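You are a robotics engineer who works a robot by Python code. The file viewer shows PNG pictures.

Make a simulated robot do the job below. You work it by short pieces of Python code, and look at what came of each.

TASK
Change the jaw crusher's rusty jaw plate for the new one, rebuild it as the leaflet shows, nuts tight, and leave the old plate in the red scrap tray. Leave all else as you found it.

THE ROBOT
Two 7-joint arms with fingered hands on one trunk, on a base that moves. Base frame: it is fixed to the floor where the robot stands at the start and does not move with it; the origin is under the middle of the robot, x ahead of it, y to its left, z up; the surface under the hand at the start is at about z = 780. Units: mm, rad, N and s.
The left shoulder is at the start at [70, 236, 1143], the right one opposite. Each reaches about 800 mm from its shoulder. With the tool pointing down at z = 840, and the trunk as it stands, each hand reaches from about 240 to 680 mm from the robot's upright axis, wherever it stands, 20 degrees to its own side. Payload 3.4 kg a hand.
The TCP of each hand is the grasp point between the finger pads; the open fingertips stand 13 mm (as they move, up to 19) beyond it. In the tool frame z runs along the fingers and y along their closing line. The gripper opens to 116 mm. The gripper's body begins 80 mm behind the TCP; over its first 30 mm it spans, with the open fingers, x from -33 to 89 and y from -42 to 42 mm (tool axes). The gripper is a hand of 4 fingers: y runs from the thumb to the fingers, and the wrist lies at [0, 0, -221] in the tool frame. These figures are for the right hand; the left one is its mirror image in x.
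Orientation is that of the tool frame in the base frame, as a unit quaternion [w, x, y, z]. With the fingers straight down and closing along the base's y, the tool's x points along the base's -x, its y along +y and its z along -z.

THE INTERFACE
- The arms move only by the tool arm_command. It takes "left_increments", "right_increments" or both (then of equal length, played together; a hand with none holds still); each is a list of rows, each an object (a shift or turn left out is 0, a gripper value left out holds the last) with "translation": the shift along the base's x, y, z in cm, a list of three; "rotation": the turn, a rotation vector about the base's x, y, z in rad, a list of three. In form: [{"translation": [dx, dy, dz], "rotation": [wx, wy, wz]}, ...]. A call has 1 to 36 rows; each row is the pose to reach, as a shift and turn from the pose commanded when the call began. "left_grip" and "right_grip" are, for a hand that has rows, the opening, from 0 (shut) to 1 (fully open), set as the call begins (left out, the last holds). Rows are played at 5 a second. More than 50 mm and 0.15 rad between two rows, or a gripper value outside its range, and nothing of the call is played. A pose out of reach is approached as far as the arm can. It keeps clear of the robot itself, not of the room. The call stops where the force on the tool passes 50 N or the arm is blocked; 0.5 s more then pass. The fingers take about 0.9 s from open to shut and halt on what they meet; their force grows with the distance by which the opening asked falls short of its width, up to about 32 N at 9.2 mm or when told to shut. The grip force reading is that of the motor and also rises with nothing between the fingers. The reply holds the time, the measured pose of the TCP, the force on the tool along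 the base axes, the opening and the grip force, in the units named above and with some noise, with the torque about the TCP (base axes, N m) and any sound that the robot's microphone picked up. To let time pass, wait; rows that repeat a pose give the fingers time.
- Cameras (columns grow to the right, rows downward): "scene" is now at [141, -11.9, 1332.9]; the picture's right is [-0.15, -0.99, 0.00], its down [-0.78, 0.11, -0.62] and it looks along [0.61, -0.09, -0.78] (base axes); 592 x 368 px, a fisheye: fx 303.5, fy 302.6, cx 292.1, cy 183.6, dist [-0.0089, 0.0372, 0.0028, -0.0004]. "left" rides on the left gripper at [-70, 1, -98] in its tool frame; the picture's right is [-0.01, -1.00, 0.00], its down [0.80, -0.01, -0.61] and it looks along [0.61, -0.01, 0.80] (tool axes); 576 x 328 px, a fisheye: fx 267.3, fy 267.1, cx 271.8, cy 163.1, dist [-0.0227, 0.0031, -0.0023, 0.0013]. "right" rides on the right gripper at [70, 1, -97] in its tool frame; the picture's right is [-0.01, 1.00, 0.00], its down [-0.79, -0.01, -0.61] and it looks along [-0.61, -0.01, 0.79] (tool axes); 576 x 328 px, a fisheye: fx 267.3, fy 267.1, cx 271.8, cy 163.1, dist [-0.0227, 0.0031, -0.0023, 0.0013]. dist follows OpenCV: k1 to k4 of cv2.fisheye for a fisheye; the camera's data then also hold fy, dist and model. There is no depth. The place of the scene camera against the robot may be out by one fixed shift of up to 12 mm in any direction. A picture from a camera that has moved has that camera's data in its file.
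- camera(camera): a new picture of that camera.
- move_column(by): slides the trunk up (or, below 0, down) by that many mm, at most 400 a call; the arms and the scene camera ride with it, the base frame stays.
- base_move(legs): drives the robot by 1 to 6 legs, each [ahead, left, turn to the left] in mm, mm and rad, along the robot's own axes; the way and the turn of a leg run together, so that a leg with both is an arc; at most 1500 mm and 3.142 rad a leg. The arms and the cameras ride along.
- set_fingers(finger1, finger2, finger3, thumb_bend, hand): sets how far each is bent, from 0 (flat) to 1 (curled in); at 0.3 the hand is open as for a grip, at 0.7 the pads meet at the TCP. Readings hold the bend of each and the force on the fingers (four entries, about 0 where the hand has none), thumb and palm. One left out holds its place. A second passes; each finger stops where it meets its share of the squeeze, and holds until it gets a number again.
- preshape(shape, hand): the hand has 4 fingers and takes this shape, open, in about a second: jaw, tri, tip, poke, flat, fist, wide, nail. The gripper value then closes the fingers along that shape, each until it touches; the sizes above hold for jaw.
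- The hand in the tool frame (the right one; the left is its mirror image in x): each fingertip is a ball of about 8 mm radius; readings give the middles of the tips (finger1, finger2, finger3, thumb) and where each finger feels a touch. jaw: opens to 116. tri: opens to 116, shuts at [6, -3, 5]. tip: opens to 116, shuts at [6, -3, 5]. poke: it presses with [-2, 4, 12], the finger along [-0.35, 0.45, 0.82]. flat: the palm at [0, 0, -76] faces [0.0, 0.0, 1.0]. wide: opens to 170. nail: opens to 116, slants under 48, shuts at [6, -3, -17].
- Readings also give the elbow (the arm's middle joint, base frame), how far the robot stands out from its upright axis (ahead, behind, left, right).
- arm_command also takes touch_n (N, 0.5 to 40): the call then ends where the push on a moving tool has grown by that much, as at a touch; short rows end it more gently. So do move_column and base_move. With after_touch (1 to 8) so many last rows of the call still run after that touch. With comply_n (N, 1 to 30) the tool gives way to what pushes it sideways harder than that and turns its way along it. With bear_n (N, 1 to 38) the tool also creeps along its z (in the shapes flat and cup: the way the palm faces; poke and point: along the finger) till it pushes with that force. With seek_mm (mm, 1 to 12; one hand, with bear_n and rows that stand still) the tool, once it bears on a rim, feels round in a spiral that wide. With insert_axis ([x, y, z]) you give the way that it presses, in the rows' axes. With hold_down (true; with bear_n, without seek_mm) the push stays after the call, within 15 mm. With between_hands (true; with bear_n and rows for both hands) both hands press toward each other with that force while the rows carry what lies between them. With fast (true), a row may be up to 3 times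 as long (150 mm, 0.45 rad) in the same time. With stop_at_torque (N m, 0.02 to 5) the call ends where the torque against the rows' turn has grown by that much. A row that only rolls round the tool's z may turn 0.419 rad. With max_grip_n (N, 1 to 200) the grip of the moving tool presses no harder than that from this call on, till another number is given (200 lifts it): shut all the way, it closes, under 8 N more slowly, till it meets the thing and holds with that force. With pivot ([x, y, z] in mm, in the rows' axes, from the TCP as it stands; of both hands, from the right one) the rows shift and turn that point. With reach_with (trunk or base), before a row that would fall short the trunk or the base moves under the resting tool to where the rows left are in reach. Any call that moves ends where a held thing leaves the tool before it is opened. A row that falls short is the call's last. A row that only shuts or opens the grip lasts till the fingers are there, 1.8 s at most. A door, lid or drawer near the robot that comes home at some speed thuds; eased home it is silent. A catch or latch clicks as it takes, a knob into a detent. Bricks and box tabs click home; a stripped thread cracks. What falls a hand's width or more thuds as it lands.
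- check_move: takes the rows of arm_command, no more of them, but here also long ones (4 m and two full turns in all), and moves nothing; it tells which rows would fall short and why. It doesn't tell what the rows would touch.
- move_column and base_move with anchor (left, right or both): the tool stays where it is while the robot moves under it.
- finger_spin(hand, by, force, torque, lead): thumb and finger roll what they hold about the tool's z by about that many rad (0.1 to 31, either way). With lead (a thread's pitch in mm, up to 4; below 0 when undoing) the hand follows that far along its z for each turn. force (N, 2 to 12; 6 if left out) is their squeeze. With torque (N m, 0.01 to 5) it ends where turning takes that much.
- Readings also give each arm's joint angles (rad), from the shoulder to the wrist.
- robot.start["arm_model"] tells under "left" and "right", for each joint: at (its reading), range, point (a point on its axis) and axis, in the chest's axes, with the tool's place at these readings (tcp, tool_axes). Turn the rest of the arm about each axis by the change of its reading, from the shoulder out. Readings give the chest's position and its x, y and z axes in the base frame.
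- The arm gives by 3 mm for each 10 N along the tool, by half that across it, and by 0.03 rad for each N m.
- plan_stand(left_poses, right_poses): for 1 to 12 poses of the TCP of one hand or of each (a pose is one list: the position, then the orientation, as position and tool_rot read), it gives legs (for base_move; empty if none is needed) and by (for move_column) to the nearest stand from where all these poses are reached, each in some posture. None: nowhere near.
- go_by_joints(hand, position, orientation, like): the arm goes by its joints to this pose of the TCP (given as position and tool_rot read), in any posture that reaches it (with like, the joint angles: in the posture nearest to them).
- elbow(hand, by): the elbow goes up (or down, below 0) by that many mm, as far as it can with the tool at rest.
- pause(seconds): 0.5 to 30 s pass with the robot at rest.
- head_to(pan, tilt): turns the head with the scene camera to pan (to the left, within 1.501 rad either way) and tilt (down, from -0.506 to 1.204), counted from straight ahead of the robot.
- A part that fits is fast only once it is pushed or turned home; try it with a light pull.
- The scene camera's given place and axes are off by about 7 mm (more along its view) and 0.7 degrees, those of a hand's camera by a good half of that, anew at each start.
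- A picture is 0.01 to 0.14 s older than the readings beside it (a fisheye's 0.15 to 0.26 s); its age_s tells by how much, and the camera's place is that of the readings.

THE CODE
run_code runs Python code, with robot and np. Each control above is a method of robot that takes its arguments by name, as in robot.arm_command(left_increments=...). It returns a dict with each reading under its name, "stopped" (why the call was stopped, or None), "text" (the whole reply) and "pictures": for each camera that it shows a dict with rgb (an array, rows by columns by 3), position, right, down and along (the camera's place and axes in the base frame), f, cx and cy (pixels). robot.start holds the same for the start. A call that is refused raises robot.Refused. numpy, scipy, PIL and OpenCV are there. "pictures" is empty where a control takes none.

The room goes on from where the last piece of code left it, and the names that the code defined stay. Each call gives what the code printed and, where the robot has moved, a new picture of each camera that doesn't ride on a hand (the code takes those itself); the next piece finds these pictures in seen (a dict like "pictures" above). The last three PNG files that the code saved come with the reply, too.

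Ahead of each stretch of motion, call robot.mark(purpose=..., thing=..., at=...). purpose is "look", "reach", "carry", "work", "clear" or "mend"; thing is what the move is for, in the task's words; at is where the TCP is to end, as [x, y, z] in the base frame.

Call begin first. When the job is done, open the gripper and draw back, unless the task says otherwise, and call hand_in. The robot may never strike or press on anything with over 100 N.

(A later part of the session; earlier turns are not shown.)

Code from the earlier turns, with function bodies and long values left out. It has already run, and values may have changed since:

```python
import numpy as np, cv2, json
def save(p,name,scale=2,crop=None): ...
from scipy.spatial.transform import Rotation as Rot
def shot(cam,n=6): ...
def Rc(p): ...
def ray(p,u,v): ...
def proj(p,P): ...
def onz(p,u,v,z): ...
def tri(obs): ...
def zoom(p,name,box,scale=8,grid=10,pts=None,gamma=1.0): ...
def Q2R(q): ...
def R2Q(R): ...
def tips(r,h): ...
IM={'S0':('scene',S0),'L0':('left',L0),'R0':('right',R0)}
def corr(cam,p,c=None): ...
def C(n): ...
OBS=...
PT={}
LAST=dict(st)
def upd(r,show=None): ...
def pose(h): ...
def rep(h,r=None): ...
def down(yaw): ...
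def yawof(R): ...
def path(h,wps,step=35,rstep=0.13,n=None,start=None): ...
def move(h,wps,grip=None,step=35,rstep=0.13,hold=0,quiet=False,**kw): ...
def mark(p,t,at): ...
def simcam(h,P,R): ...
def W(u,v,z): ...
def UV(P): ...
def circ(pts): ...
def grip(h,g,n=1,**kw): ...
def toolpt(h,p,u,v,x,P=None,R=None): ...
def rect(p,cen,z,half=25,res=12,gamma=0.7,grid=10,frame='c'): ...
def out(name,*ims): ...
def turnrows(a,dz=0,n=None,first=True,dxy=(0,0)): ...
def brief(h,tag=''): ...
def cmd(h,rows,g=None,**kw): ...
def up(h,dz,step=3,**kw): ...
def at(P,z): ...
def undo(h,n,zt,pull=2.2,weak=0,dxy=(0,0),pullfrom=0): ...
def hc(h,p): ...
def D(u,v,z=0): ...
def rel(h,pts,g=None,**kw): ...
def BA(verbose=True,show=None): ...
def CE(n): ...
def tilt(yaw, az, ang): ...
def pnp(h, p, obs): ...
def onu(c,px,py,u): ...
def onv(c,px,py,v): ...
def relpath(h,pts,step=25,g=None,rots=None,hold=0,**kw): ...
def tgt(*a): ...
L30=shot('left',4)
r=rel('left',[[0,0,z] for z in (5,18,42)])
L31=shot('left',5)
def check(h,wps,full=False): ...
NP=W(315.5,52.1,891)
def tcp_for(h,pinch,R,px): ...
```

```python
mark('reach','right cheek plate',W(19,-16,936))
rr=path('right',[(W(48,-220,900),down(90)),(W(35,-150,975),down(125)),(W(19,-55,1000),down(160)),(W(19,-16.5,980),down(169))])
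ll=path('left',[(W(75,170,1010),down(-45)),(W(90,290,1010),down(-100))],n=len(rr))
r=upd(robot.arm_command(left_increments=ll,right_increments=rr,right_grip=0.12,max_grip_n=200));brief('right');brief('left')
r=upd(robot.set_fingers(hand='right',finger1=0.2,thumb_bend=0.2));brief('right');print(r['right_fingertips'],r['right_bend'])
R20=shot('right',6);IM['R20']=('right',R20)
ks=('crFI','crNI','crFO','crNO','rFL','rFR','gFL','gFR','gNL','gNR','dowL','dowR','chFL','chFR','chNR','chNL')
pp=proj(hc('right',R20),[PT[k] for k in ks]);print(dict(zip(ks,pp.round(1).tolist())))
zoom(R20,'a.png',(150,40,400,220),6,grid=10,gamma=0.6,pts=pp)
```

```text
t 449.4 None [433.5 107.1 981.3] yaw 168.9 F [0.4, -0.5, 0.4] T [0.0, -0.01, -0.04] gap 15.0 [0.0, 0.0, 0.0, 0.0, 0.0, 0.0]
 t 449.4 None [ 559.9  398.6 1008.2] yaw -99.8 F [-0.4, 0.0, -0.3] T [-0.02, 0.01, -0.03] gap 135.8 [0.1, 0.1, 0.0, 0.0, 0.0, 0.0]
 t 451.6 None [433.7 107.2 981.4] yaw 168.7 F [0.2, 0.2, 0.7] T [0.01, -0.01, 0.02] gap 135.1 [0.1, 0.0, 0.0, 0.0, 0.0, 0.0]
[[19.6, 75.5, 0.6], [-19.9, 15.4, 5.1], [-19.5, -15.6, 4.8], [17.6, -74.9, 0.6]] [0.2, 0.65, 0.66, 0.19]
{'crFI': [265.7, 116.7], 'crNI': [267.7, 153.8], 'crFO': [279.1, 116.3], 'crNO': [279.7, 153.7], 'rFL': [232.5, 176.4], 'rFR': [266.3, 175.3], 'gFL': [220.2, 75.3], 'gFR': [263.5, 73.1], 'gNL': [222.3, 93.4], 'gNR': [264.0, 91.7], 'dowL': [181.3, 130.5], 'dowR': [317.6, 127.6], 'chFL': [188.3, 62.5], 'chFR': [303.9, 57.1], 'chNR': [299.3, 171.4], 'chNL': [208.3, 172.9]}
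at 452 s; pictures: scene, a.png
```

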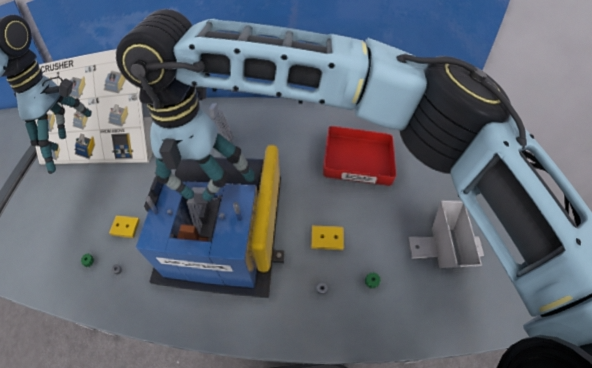

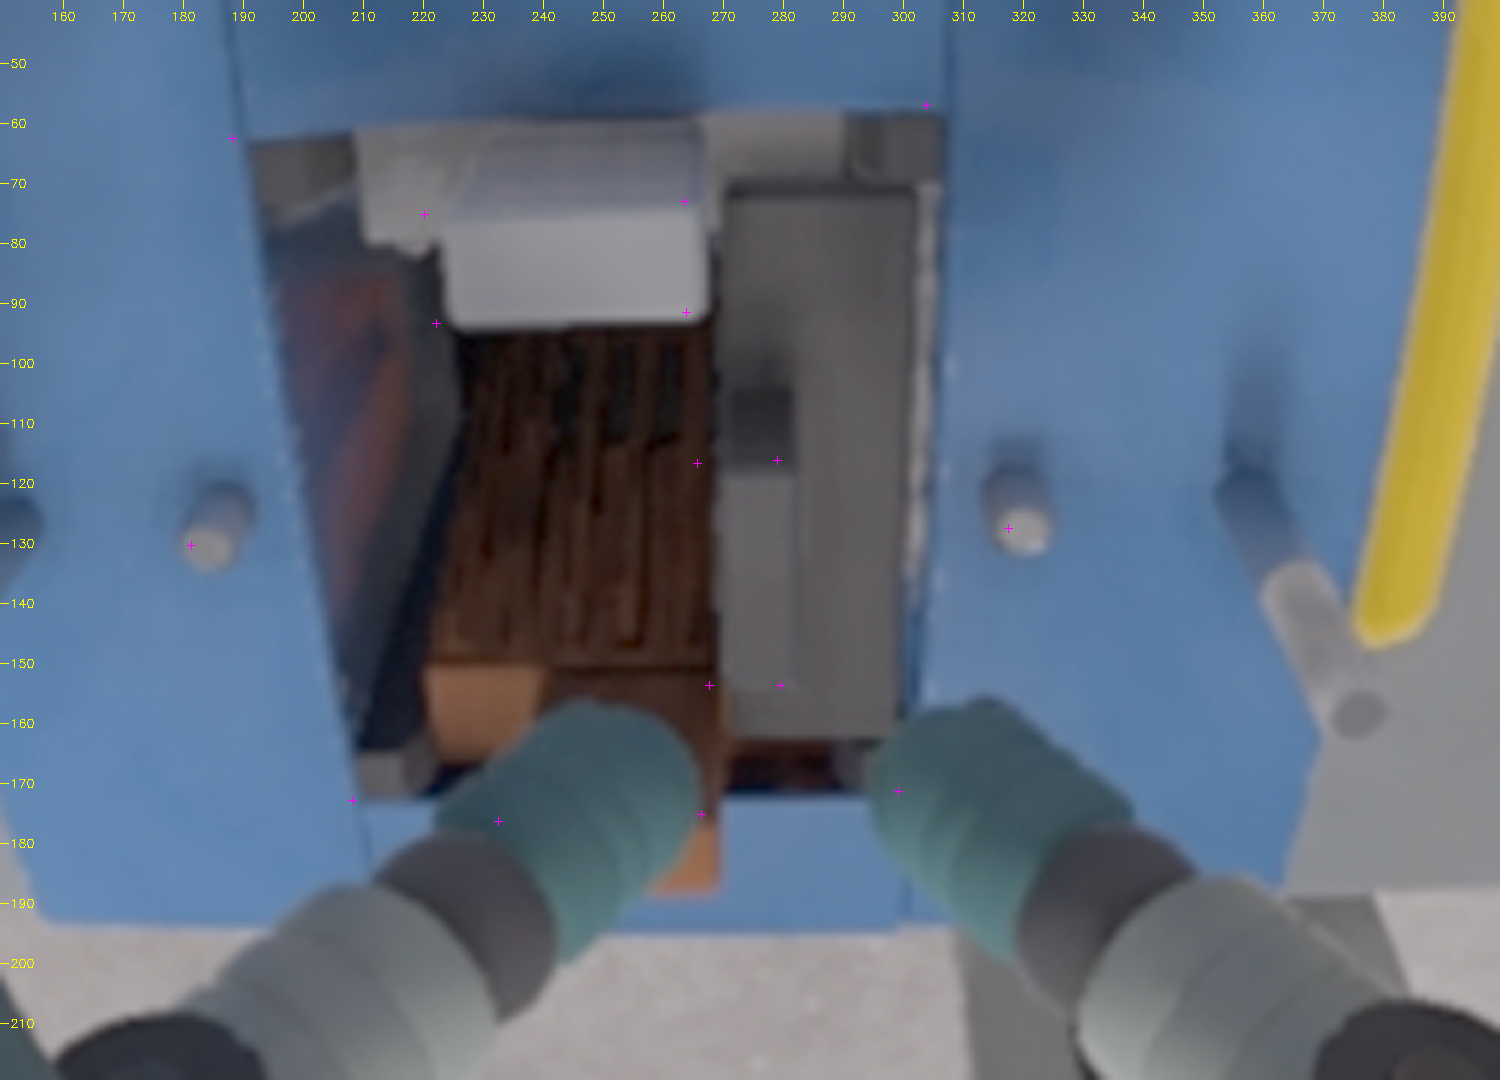

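```python
ob=[('gFL',223,75.7),('gFR',267,74),('gNL',224.7,94.7),('gNR',267.5,93),('dowL',184,131),('dowR',320.2,128),('chFL',190.7,63),('chFR',307,58.2),('chNL',209.8,172.7),('nutR',376.3,158.7),('rNR',269.3,187.7),('crFO',282.3,118.3),('crFI',269,118.7)]
for k,u,v in ob: OBS[k].append(('R20',u,v))
BA(False)
P,R=pnp('right',R20,ob);T0=UV(P);print(T0,yawof(R),[UV(PT[k]) for k in('crFO','crFI','crNO','crNI')])
vc=np.mean([UV(PT[k])[1] for k in('crFO','crFI','crNO','crNI')])
rel('right',[tgt(19.2,vc,T0[2]-14),tgt(19.2,vc,950)])
r=up('right',-14.5,2.5,touch_n=3)
if not r['stopped']:
    r=upd(robot.set_fingers(hand='right',finger2=0.85,finger3=0.85));rep('right');print(r['right_fingertips'],r['right_bend'],r.get('right_touch'))
R21=shot('right',4);IM['R21']=('right',R21)
zoom(R21,'a.png',(150,60,400,240),6,grid=10,gamma=0.6)
```

```text
res [ 0.1  0.3 -0.   0.2  0.4 -0.2 -0.1 -0.1 -0.4  0.1  0.1  0.4 -0.1 -0.
  0.1 -0.1  0.1  0.1 -0.3 -0.1  0.3  0.3 -0.  -0.4 -0.1 -0.5] d [ 0.5  1.2 -0.6] [0.1 0.1 0.1]
[ 21.9 -17.  980.8] 168.80096458982496 [array([ 13.9, -19.9, 939.8]), array([ 13.7, -12. , 939.6]), array([-13.8, -20.2, 938.9]), array([-13.4, -12.5, 939.5])]
 t 452.6 None [429.1 109.8 950.8] yaw 168.7 F [0.4, 0.1, 0.4] T [-0.01, 0.04, 0.01] gap 135.1 [0.1, 0.1, 0.1, 0.1, 0.0, 0.0]
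up t 454.2 None [428.4 110.1 935.9] yaw 168.9 F [0.1, 0.4, -0.2] T [0.02, 0.01, 0.0] gap 135.1 [0.0, 0.0, 0.0, 0.0, 0.0, 0.0]
right t 455.0 stop None pos [428.3 110.  935.4] yaw 168.9 z [0.0, 0.002, -1.0] F [-0.2, 0.1, -0.4] T [0.03, -0.03, 0.0] gap 135.1 gf 9.6 [0.0, 9.8, 9.5, 0.0, 0.0, 0.1] q [1.564, -0.082, -1.501, 1.302, -1.599, 1.634, 0.009]
[[19.6, 75.5, 0.6], [-19.4, 9.6, 3.8], [-18.6, -8.9, 2.6], [17.6, -74.9, 0.6]] [0.2, 0.69, 0.7, 0.19] [None, [-18.9, 5.0, 3.9], [-18.9, -3.8, 2.3], None]
at 455 s; pictures: scene, a.png
```

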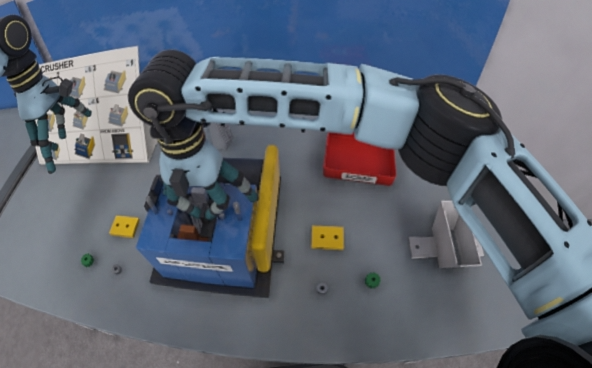

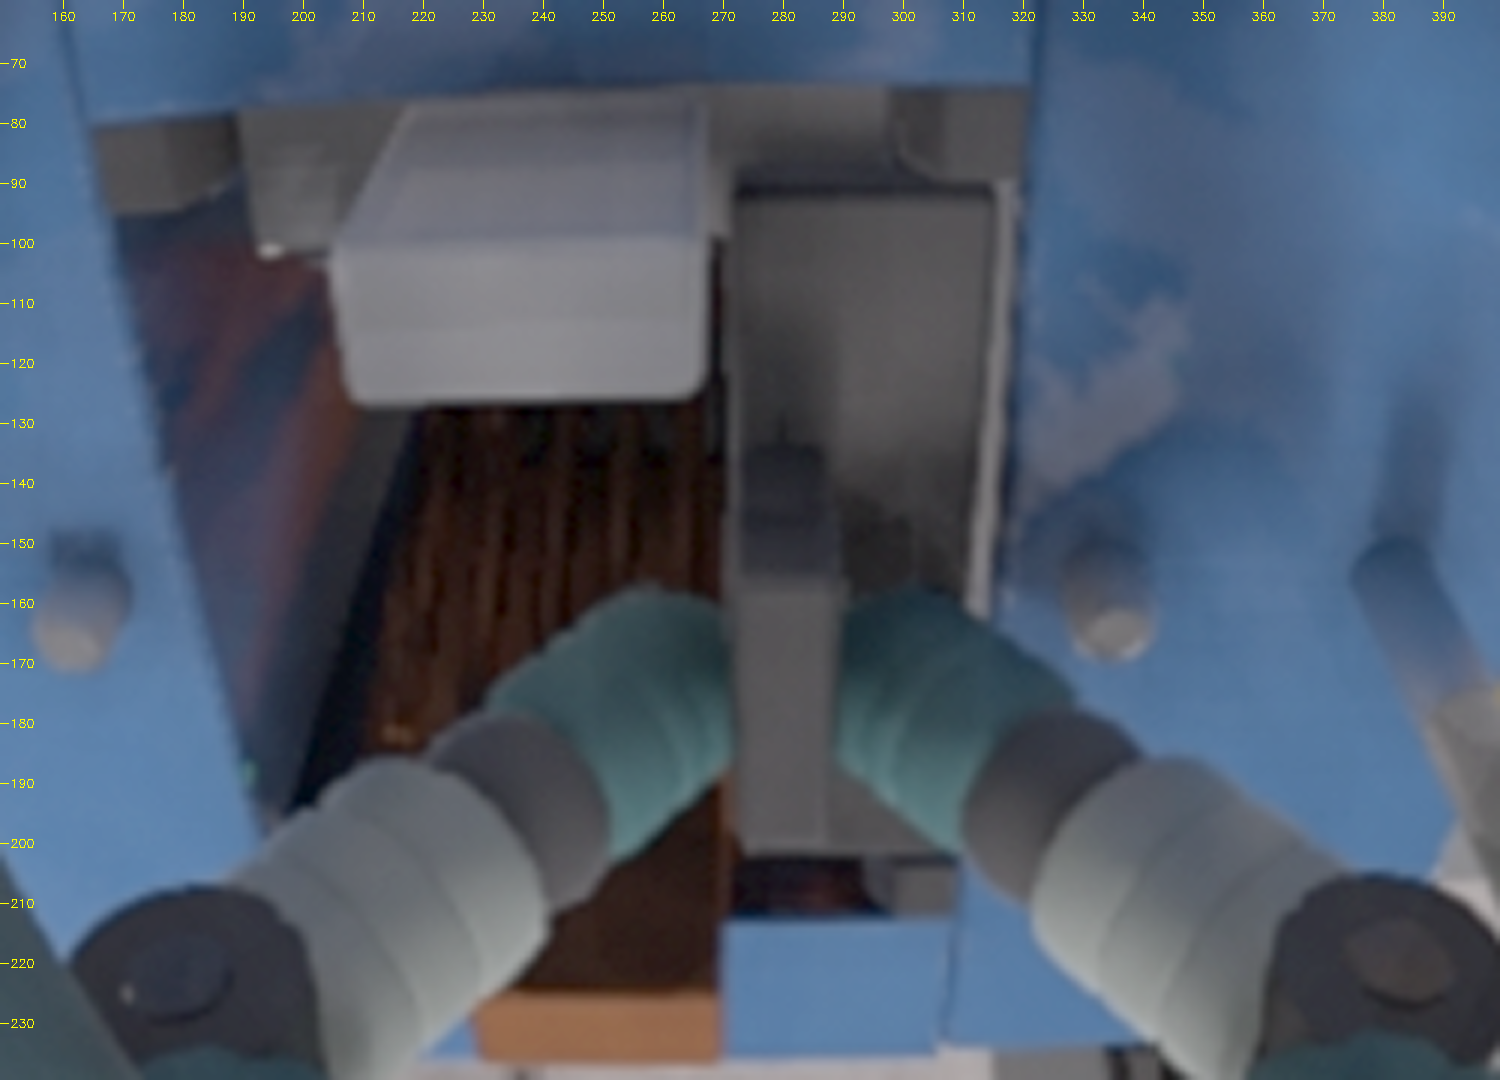

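```python
mark('carry','right cheek plate',W(-60,-74,941))
r=rel('right',[[0,0,z] for z in (1,3,6,11,18,27,36,45,54,63,72,81,90,99,108,117,126,131)],touch_n=11)
R22=shot('right',4);IM['R22']=('right',R22)
zoom(R22,'a.png',(190,20,360,230),4,grid=10,gamma=0.6)
if not r['stopped']:
    T0=np.array([19.2,vc,935.5+131]);P0,R0_=pose('right')
    def wp(pu,pv,z,dy):
        a=np.radians(dy);return (P0+D(*(np.array([pu+19.2*np.cos(a),pv+19.2*np.sin(a),z])-T0)),Rot.from_euler('z',dy,degrees=True).as_matrix()@R0_)
    r=move('right',[wp(-25,-30,1070,-25),wp(-58,-46,1070,-62),wp(-80,-55,1062,-90),wp(-80,-55,1000,-90),wp(-77,-55,953,-90)],step=18,rstep=0.11)
    R23=shot('right',4);IM['R23']=('right',R23)
    zoom(R23,'b.png',(150,20,400,240),5,grid=10,gamma=0.6)
```

```text
t 461.2 None [ 429.2  109.6 1065.9] yaw 168.9 F [0.1, -0.4, -5.5] T [0.01, -0.09, -0.01] gap 135.1 [0.0, 10.3, 9.7, 0.0, 0.0, 0.0]
right t 465.9 stop None pos [322.6  71.  950.8] yaw 78.7 z [-0.004, -0.001, -1.0] F [-0.6, -0.4, -6.4] T [-0.11, 0.01, -0.03] gap 135.1 gf 9.8 [0.1, 10.3, 9.6, 0.1, 0.1, 0.1] q [1.808, 0.096, -1.639, 1.836, -1.354, 1.468, 1.916]
   > right joints allow a turn about the tool's z of: [1.745, -4.887]
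at 466 s; pictures: scene, a.png, b.png
```

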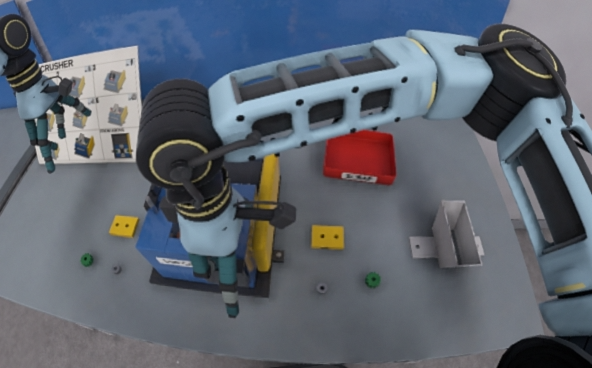

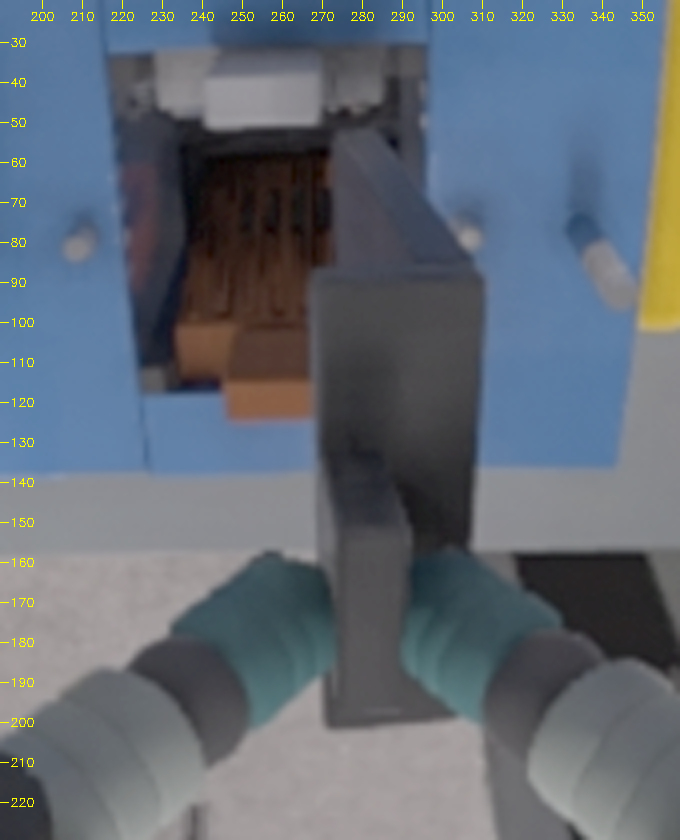

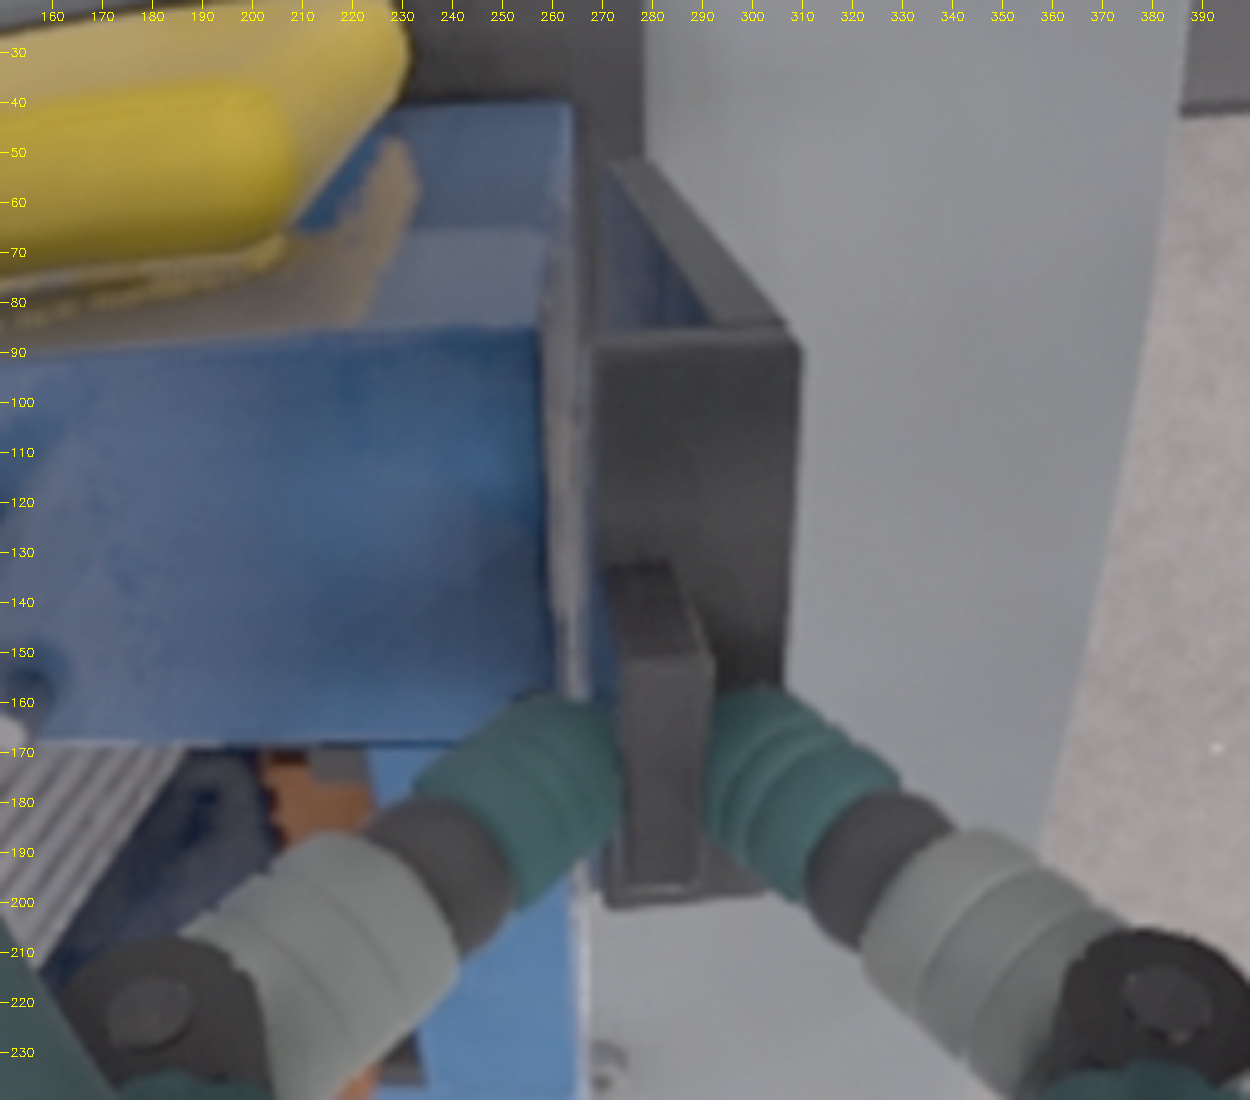

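```python
r=rel('right',[D(u,0,0) for u in (4,8,12,15,17,18.5,19.5)],touch_n=3)
r=up('right',-14,1.5,touch_n=5)
R24=shot('right',4);IM['R24']=('right',R24)
zoom(R24,'a.png',(150,20,400,240),5,grid=10,gamma=0.6)
```

```text
t 467.7 None [343.6  67.5 953.6] yaw 78.9 F [-0.7, 0.4, -5.3] T [-0.1, 0.07, -0.01] gap 135.1 [0.0, 10.0, 9.3, 0.0, 0.0, 0.0]
up t 470.2 stopped in row 10 (right hand): the force on the tool changed by as much as was asked; the commanded pose now lies on the row's line, as far along as the tool got [342.6  68.  945.6] yaw 78.8 F [0.6, -0.1, -2.7] T [-0.08, 0.02, 0.0] gap 135.1 [0.0, 10.7, 10.6, 0.1, 0.0, 0.0]
at 470 s; pictures: scene, a.png
```

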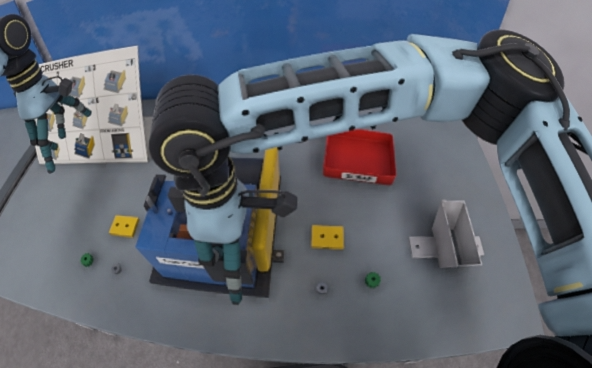

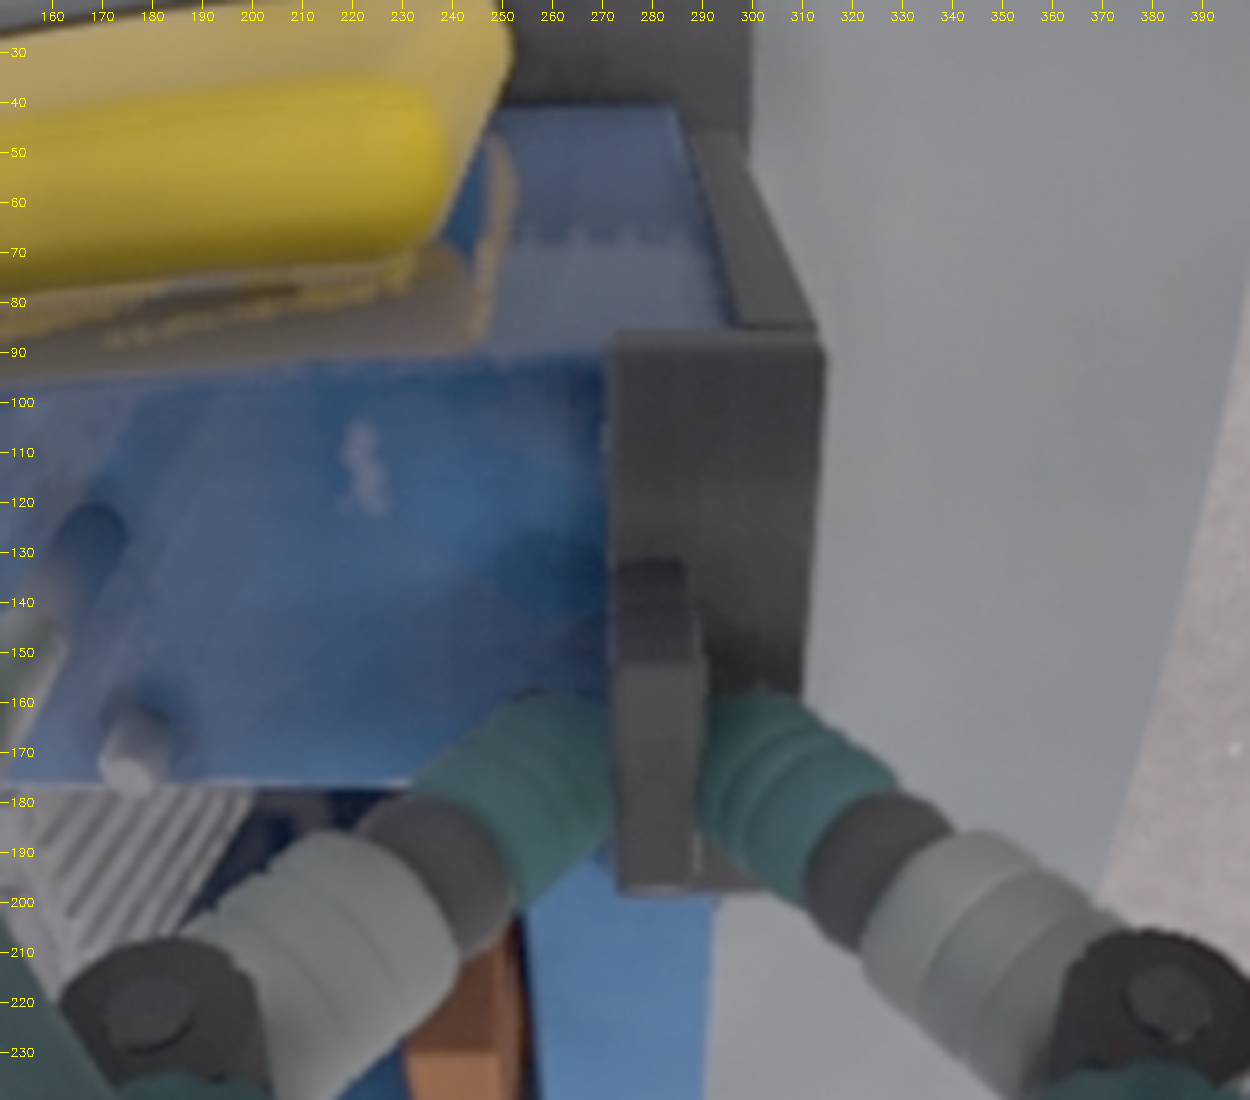

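```python
r=rel('right',[D(0.2,0,-1.0)]);PKR=pose('right')
mark('clear','right cheek plate',W(-60,-74,985))
r=upd(robot.set_fingers(hand='right',finger2=0.65,finger3=0.65));brief('right')
r=rel('right',[[0,0,z] for z in (5,18,38)])
R25=shot('right',5);IM['R25']=('right',R25)
mark('reach','rusty jaw plate',W(-36,19.5,935))
move('right',[(W(-45,-20,990),down(79)),(W(-36,19.5,975),None)],grip=0.145)
R26=shot('right',6);IM['R26']=('right',R26)
zoom(R25,'a.png',(150,20,400,240),4,grid=10,gamma=0.6)
ks=('rFL','rFR','rNL','rNR','gFL','gFR','gNL','gNR','dowL','dowR','chFL','chFR','chNR','chNL')
pp=proj(hc('right',R26),[PT[k] for k in ks]);print(dict(zip(ks,pp.round(1).tolist())),LAST['right_fingertips'])
zoom(R26,'b.png',(130,0,380,200),6,grid=10,gamma=0.6,pts=pp)
```

```text
t 470.5 None [342.6  68.  945.5] yaw 78.8 F [-0.9, -0.3, -3.1] T [-0.05, 0.0, -0.01] gap 135.1 [0.0, 10.6, 10.6, 0.0, 0.0, 0.0]
 t 471.6 None [342.3  66.5 943.1] yaw 78.8 F [0.5, 0.0, -0.8] T [-0.04, 0.05, -0.03] gap 135.1 [0.0, 0.0, 0.1, 0.0, 0.0, 0.0]
 t 472.7 None [344.7  65.8 981.3] yaw 78.8 F [-0.3, 0.1, 0.5] T [0.0, 0.02, 0.03] gap 135.1 [0.0, 0.0, 0.0, 0.0, 0.1, 0.0]
right t 474.1 stop None pos [382.1 157.3 975. ] yaw 79.3 z [0.003, -0.003, -1.0] F [0.6, 0.3, -0.6] T [0.0, 0.0, 0.04] gap 28.4 gf 0.1 [0.1, 0.1, 0.0, 0.1, 0.1, 0.1] q [1.81, -0.236, -1.616, 1.25, -1.325, 1.55, 1.663]
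   > right joints allow a turn about the tool's z of: [1.396, -4.538]
{'rFL': [262.8, 97.7], 'rFR': [261.8, 55.8], 'rNL': [283.2, 97.0], 'rNR': [283.7, 55.1], 'gFL': [140.6, 104.0], 'gFR': [132.6, 65.9], 'gNL': [157.1, 102.4], 'gNR': [149.9, 63.4], 'dowL': [217.8, 139.2], 'dowR': [203.1, -6.7], 'chFL': [156.9, 122.0], 'chFR': [137.7, 19.9], 'chNR': [288.2, 5.2], 'chNL': [286.2, 117.8]} [[19.3, 27.6, 5.0], [-18.7, 16.2, 5.5], [-18.9, -16.1, 5.3], [19.4, -23.6, 4.4]]
at 474 s; pictures: scene, a.png, b.png
```

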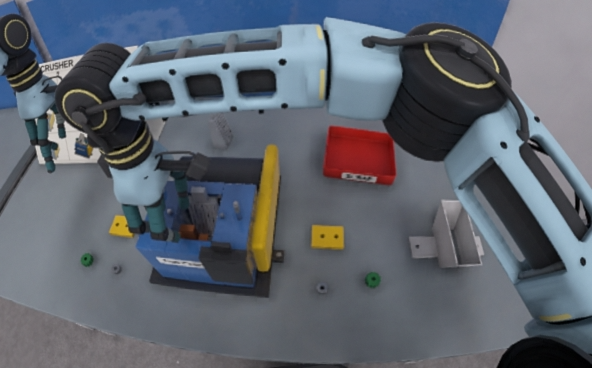

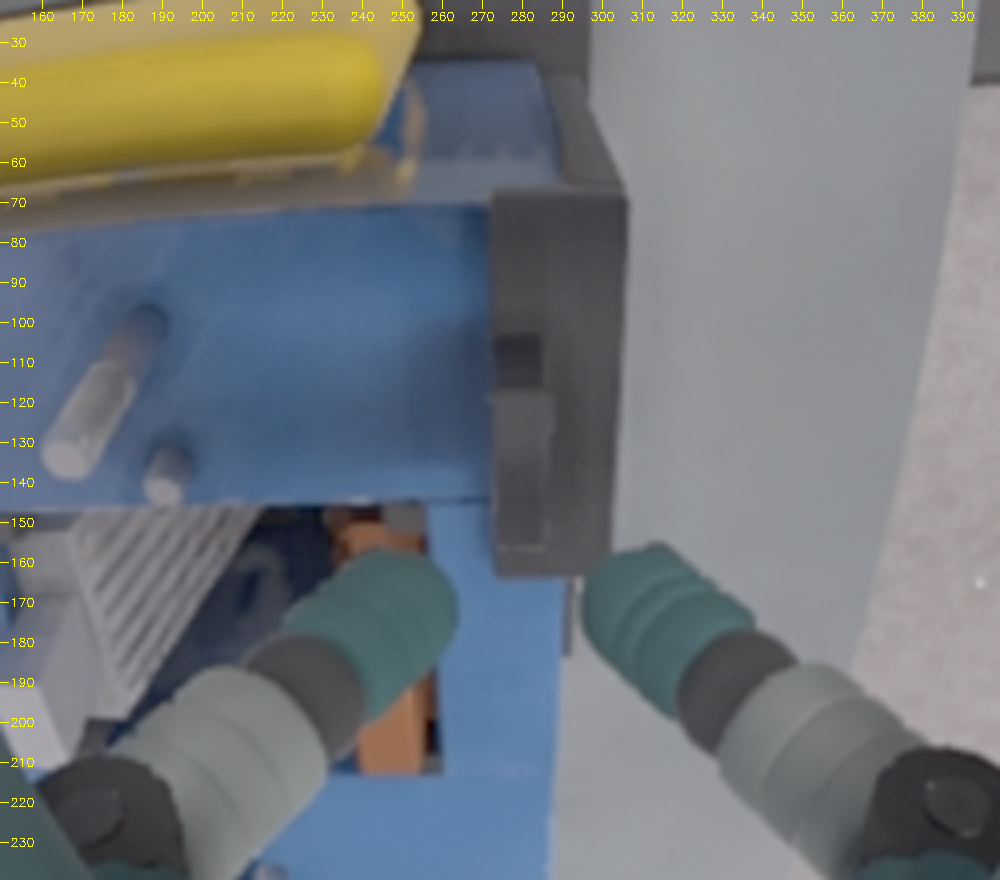

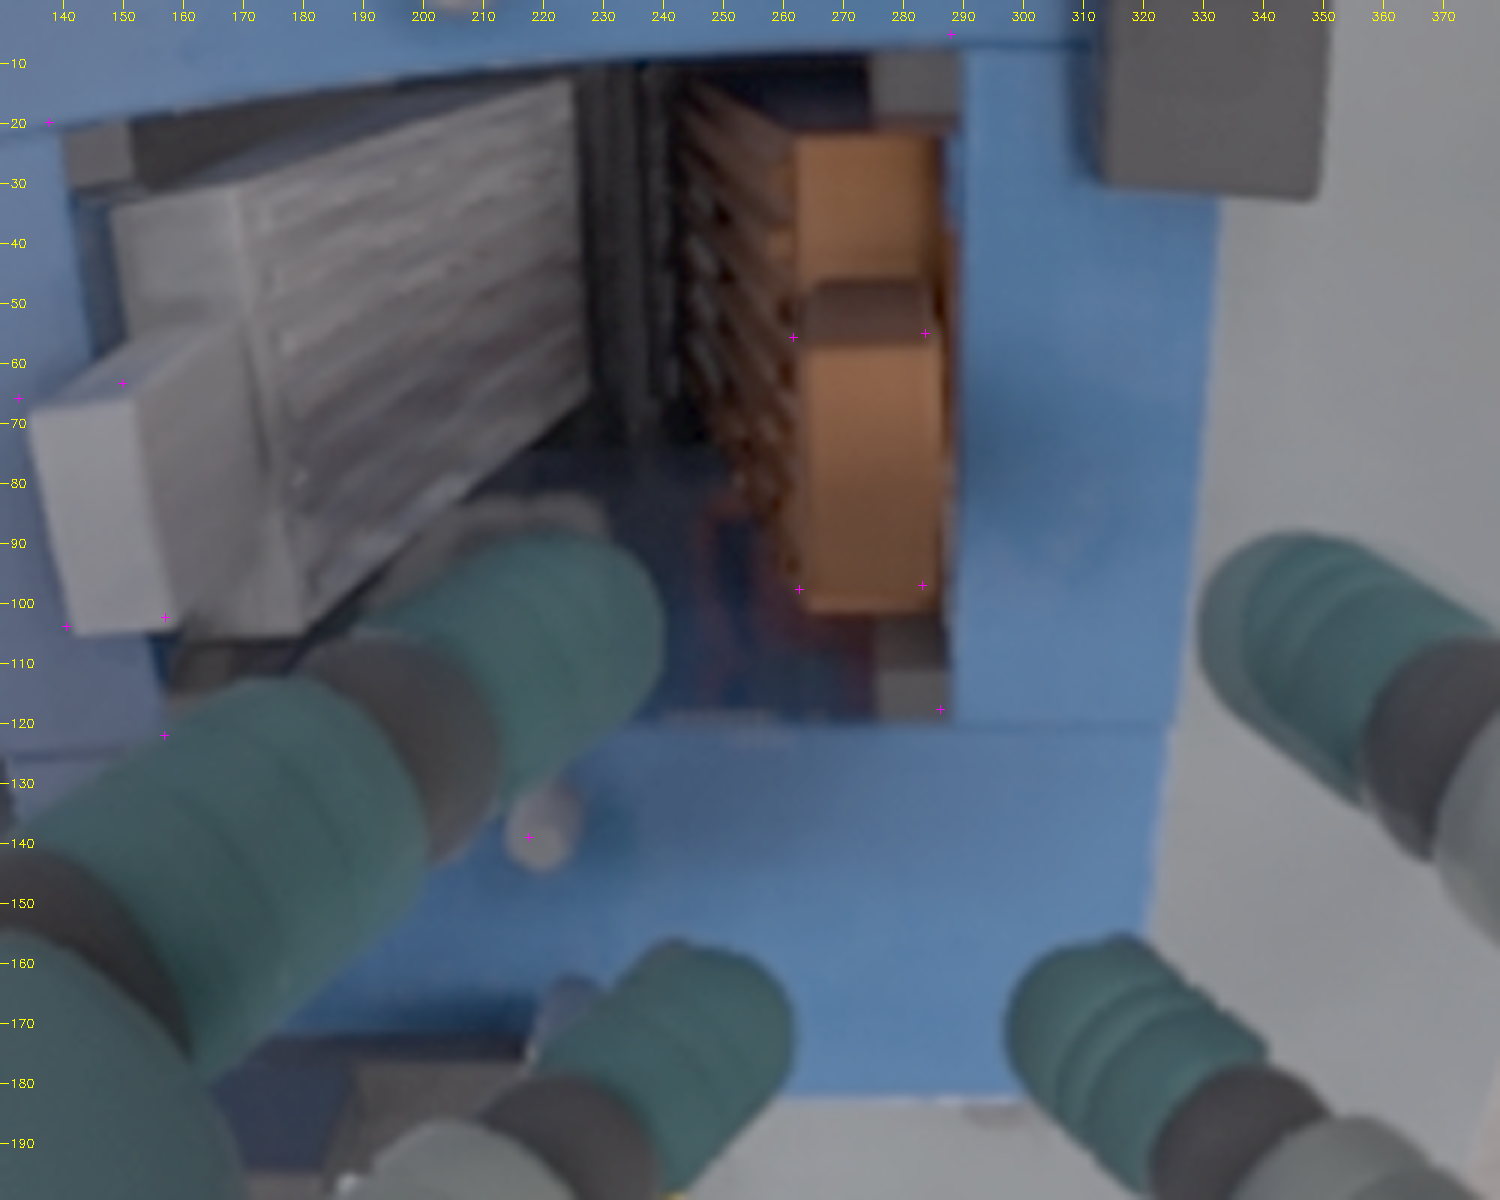

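```python
ob=[('gFL',141.7,105.3),('gFR',134.3,68),('gNL',158,104.3),('gNR',151.7,65.7),('dowL',219.3,141),('chFR',139.7,21.7),('chNR',290,7.3),('chNL',288,120.5),('rFR',263.3,57.3),('rNR',286.3,56.7),('rFL',263.5,101.3),('rNL',285.7,101.3)]
for k,u,v in ob: OBS[k].append(('R26',u,v))
BA(False)
P,R=pnp('right',R26,ob);T0=UV(P);print(T0,yawof(R),[UV(PT[k]) for k in('rFR','rNR','rFL','rNL')])
c=simcam('right',P,R)
print('posts',[UV(onz(c,a,b,919.3)) for a,b in[(274.7,18.5),(289.3,18),(275.5,111.3),(287.7,111.3),(151.3,29.7)]])
print('shoulder',[UV(onz(c,a,b,912)) for a,b in[(261.7,22),(286.5,21.7),(148,34.3),(169,30.7),(179.7,105.3)]])
tc=np.mean([UV(PT[k]) for k in('rFR','rNR','rFL','rNL')],0)
rel('right',[tgt(tc[0],tc[1]+19,T0[2]-12),tgt(tc[0],tc[1]+19,952),tgt(tc[0],tc[1]+19,948)]);print(LAST['right_fingertips'])
r=up('right',-12,2.5,touch_n=3)
if not r['stopped']:
    r=rel('right',[[0,0,0]]*2,0,max_grip_n=200);print(r['right_fingertips'],r.get('right_touch'))
OP0=pose('right')
R27=shot('right',4);IM['R27']=('right',R27)
zoom(R27,'a.png',(130,0,380,200),6,grid=10,gamma=0.6)
```

```text
res [ 0.1  0.5 -0.2 -0.2  0.3  0.2 -0.2 -0.3 -0.1  0.3 -0.3 -0.2  0.1  0.1
 -0.1 -0.1  0.3  0.7 -0.2  0.7  0.6 -0.6 -0.5 -1.2] d [ 0.4 -1.2 -1.2] [-0.1 -0.2  0.1]
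[-38.   19.9 973.8] 79.34714257065362 [array([-30.4, -11.2, 940.7]), array([-41.7, -11.5, 940.7]), array([-30.4,  12.3, 941.9]), array([-41.6,  12.1, 941.5])]
posts [array([-36.1, -29.4, 919.3]), array([-44.2, -29.8, 919.3]), array([-36.7,  29.9, 919.3]), array([-44.5,  29.9, 919.3]), array([ 37.5, -28.8, 919.3])]
shoulder [array([-28.6, -26.5, 912. ]), array([-43. , -26.7, 912. ]), array([ 43.8, -25.3, 912. ]), array([ 28.9, -25.5, 912. ]), array([ 29. ,  27.2, 912. ])]
 t 475.4 None [385.6 156.1 948.4] yaw 79.3 F [-0.4, 0.2, -0.6] T [0.0, 0.0, -0.01] gap 16.1 [0.0, 0.1, 0.1, 0.1, 0.0, 0.0]
[[19.0, 16.6, 5.5], [-18.7, 16.2, 5.5], [-18.9, -16.1, 5.3], [19.1, -15.8, 4.4]]
up t 476.8 None [384.8 156.3 938.5] yaw 79.3 F [0.1, 0.8, -0.6] T [-0.02, 0.0, -0.02] gap 16.1 [0.0, 0.0, 0.0, 0.1, 0.0, 0.0]
 t 478.0 None [384.4 157.5 936.9] yaw 79.3 F [0.3, 0.1, -0.2] T [0.04, 0.01, -0.01] gap 5.5 [28.4, 0.1, 0.0, 0.0, 28.5, 0.0]
[[18.6, 10.9, 3.8], [-19.1, 4.4, 3.9], [-18.4, -4.7, 3.2], [19.6, -9.0, 3.9]] [[18.9, 6.5, 4.5], None, None, [19.5, -5.9, 3.8]]
at 478 s; pictures: scene, a.png
```

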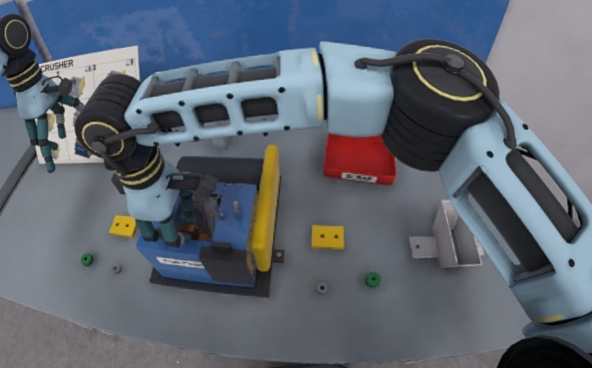

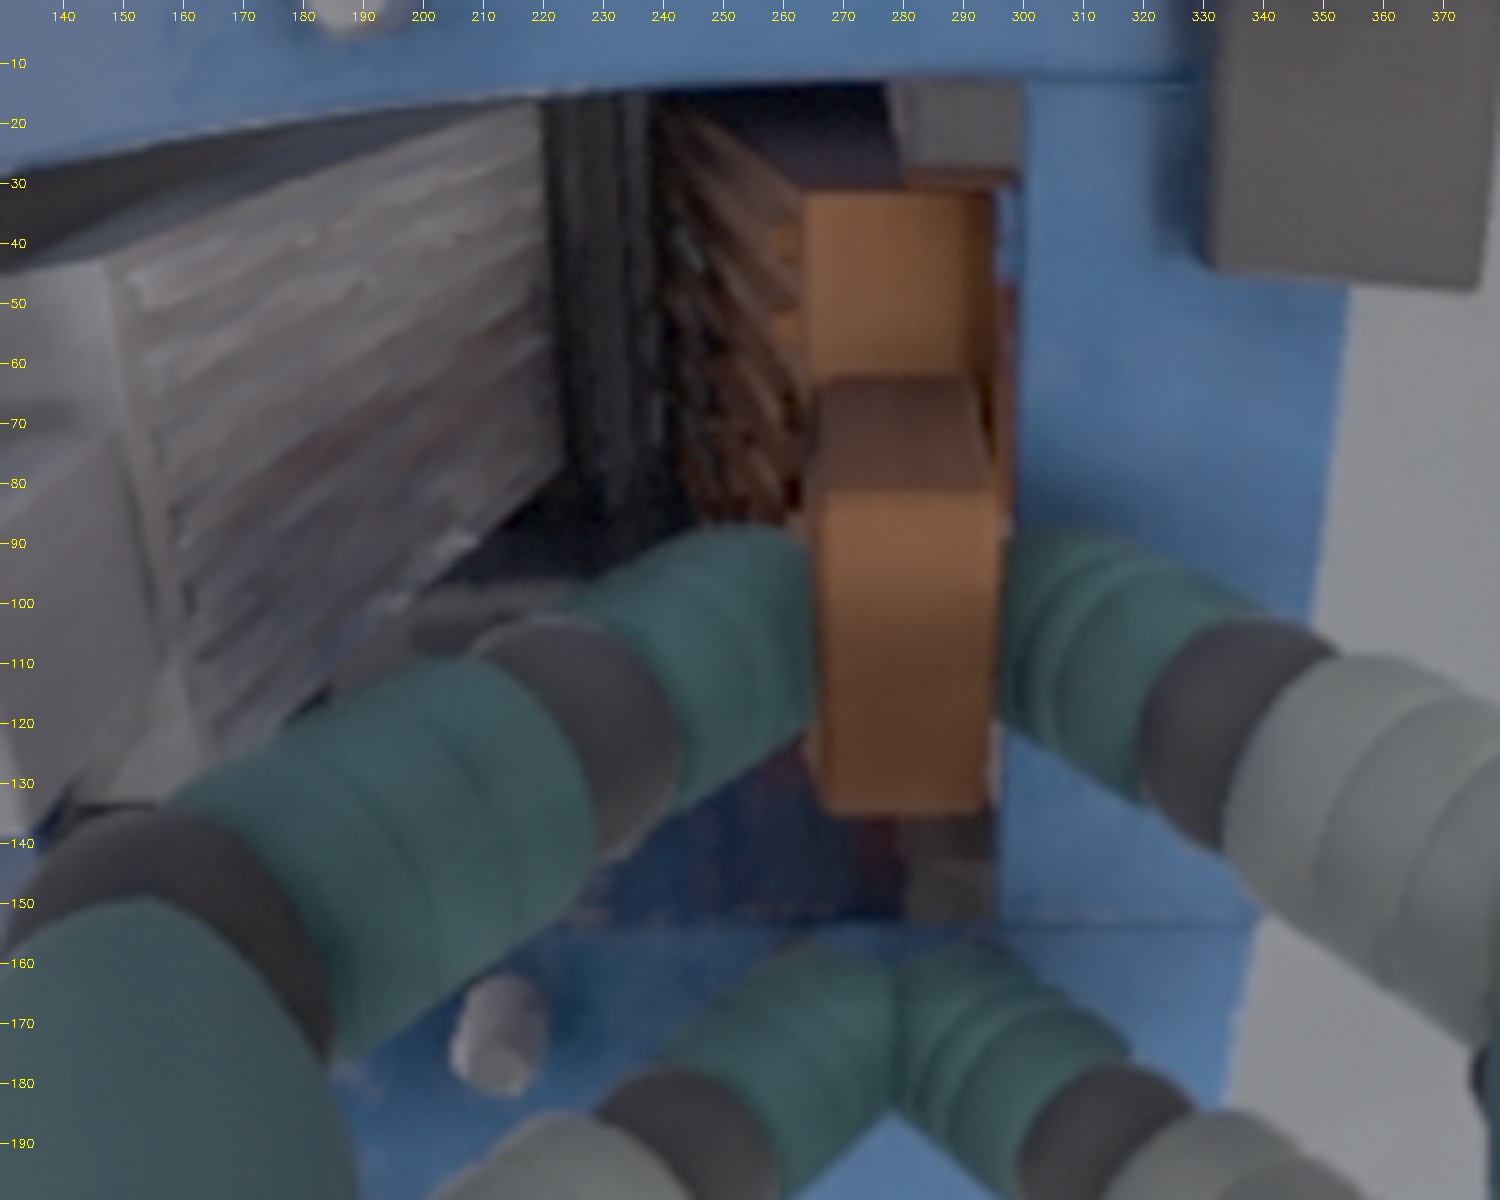

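```python
tr=[tri([(CE('S0'),*a),(CE('R0'),*b)]) for a,b in[((329.5,128.5),(267.5,163)),((391.5,135.5),(177.5,142.5)),((394.3,178),(186,66)),((323,170),(294.5,90))]]
print(tr);TC=np.mean([t[0] for t in tr],0);print(TC)
mark('carry','rusty jaw plate',[TC[0],TC[1],897])
r=rel('right',[[0,0,z] for z in (1,3,6,11,18,27,36,45,54,63,72,81,90,100,110,120,130,140,150)],touch_n=18);print(r.get('right_touch'),r['right_joint angles'])
R28=shot('right',4);IM['R28']=('right',R28);S28b=shot('scene',4)
zoom(R28,'a.png',(170,0,380,200),6,grid=10,gamma=0.6)
```

```text
[(array([ 717.5, -166.4,  813.7]), [1.9, 1.9]), (array([ 667.5, -320.9,  819.6]), [2.2, 2.2]), (array([ 538.5, -285.5,  806.6]), [0.7, 0.7]), (array([ 583.4, -122.6,  807.9]), [1.2, 1.2])]
[ 626.7 -223.8  812. ]
 t 485.6 None [ 384.8  155.8 1086.9] yaw 79.3 F [0.0, -0.2, -10.5] T [0.18, -0.04, -0.04] gap 5.3 [28.6, 0.0, 0.1, 0.0, 28.6, 0.0]
[[19.1, 5.6, 3.3], None, None, [18.0, -6.0, 3.8]] [1.991, -0.269, -1.456, 1.075, -1.213, 1.749, 1.587]
at 486 s; pictures: scene, a.png
```

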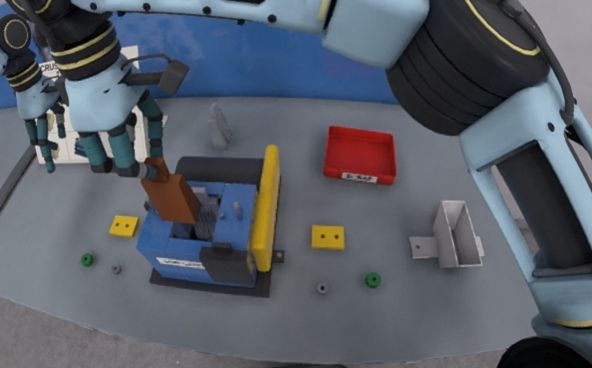

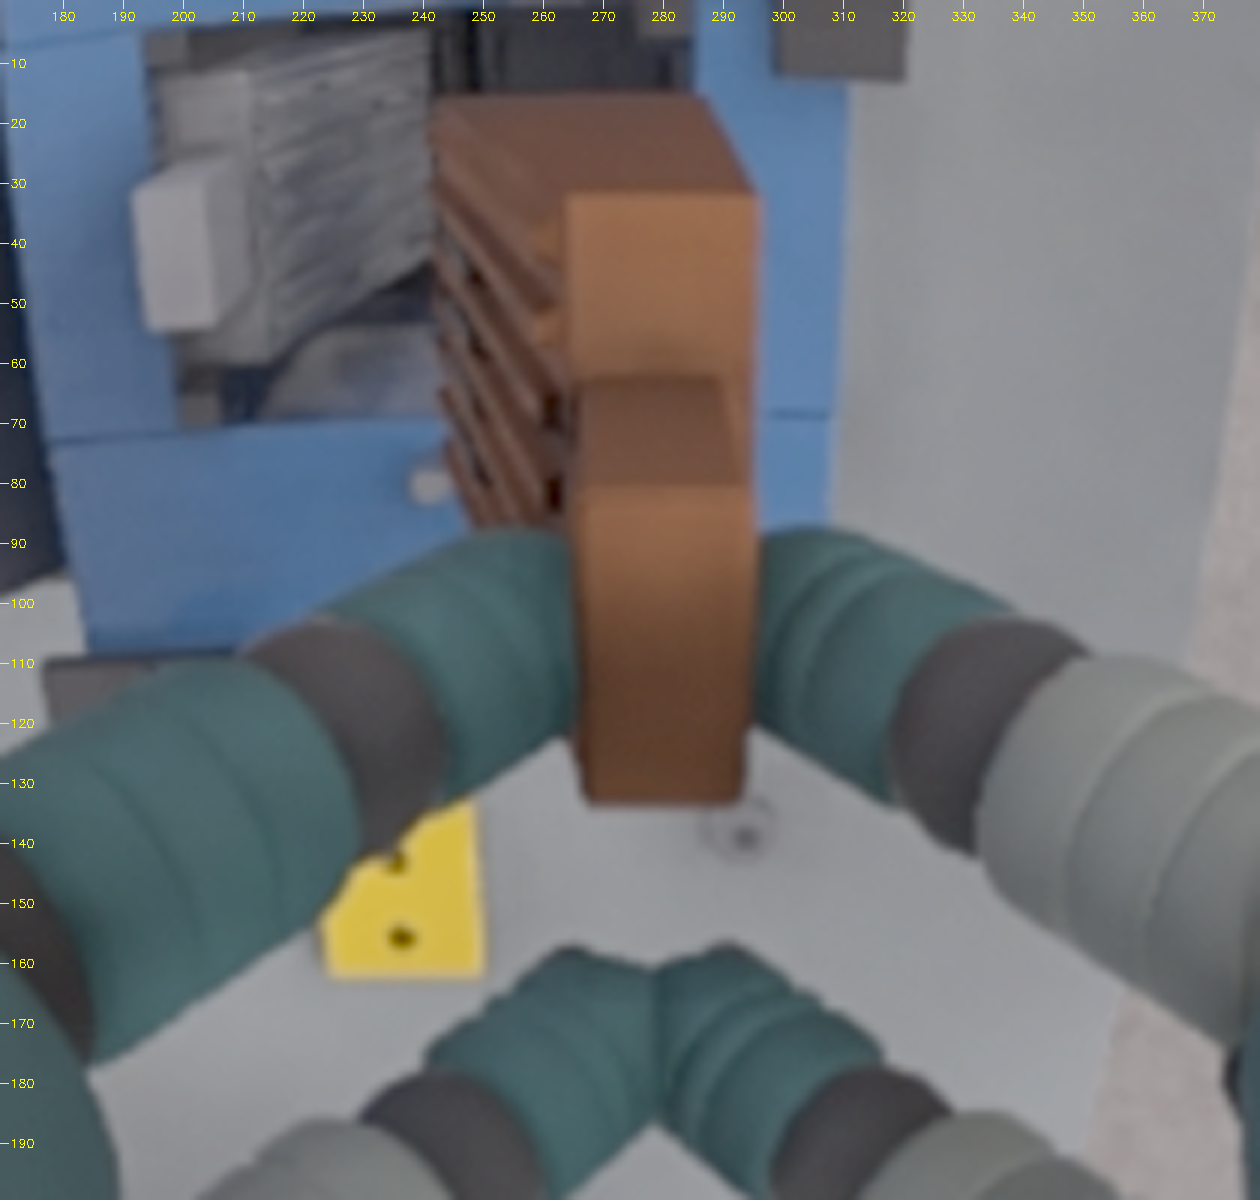

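```python
TT=np.array([614,-202,0.])
check('right',[(W(40,-130,1090),down(77)),(at(TT,990),down(72)),(at(TT,896),None)])
mark('carry','rusty jaw plate',at(TT,897))
r=move('right',[(W(10,-70,1092),down(78)),(W(150,-220,1060),down(75)),(at(TT,965),down(72)),(at(TT,910),None)],step=30)
R29=shot('right',3)
zoom(R29,'a.png',(100,0,460,240),3,grid=20,gamma=0.8)
if not r['stopped']:
    r=up('right',-22,2,touch_n=9)
```

```text
every row is in reach
right t 490.6 stop None pos [ 613.6 -202.7  911.6] yaw 72.0 z [0.001, -0.004, -1.0] F [-0.6, 0.0, -10.8] T [0.23, -0.03, -0.02] gap 5.2 gf 32.2 [28.6, 0.0, 0.1, 0.0, 28.9, 0.0] q [1.602, 0.442, -1.641, 0.956, -1.518, 1.539, 0.827]
   > right joints allow a turn about the tool's z of: [2.094, -3.665]
up t 492.7 stopped in row 8 (right hand): the force on the tool changed by as much as was asked; the commanded pose now lies on the row's line, as far along as the tool got [ 613.8 -201.7  902.7] yaw 72.0 F [-0.6, 1.8, -4.8] T [0.08, -0.03, -0.06] gap 5.3 [30.2, 0.0, 0.0, 0.0, 29.2, 0.0]
at 493 s; pictures: scene, a.png
```

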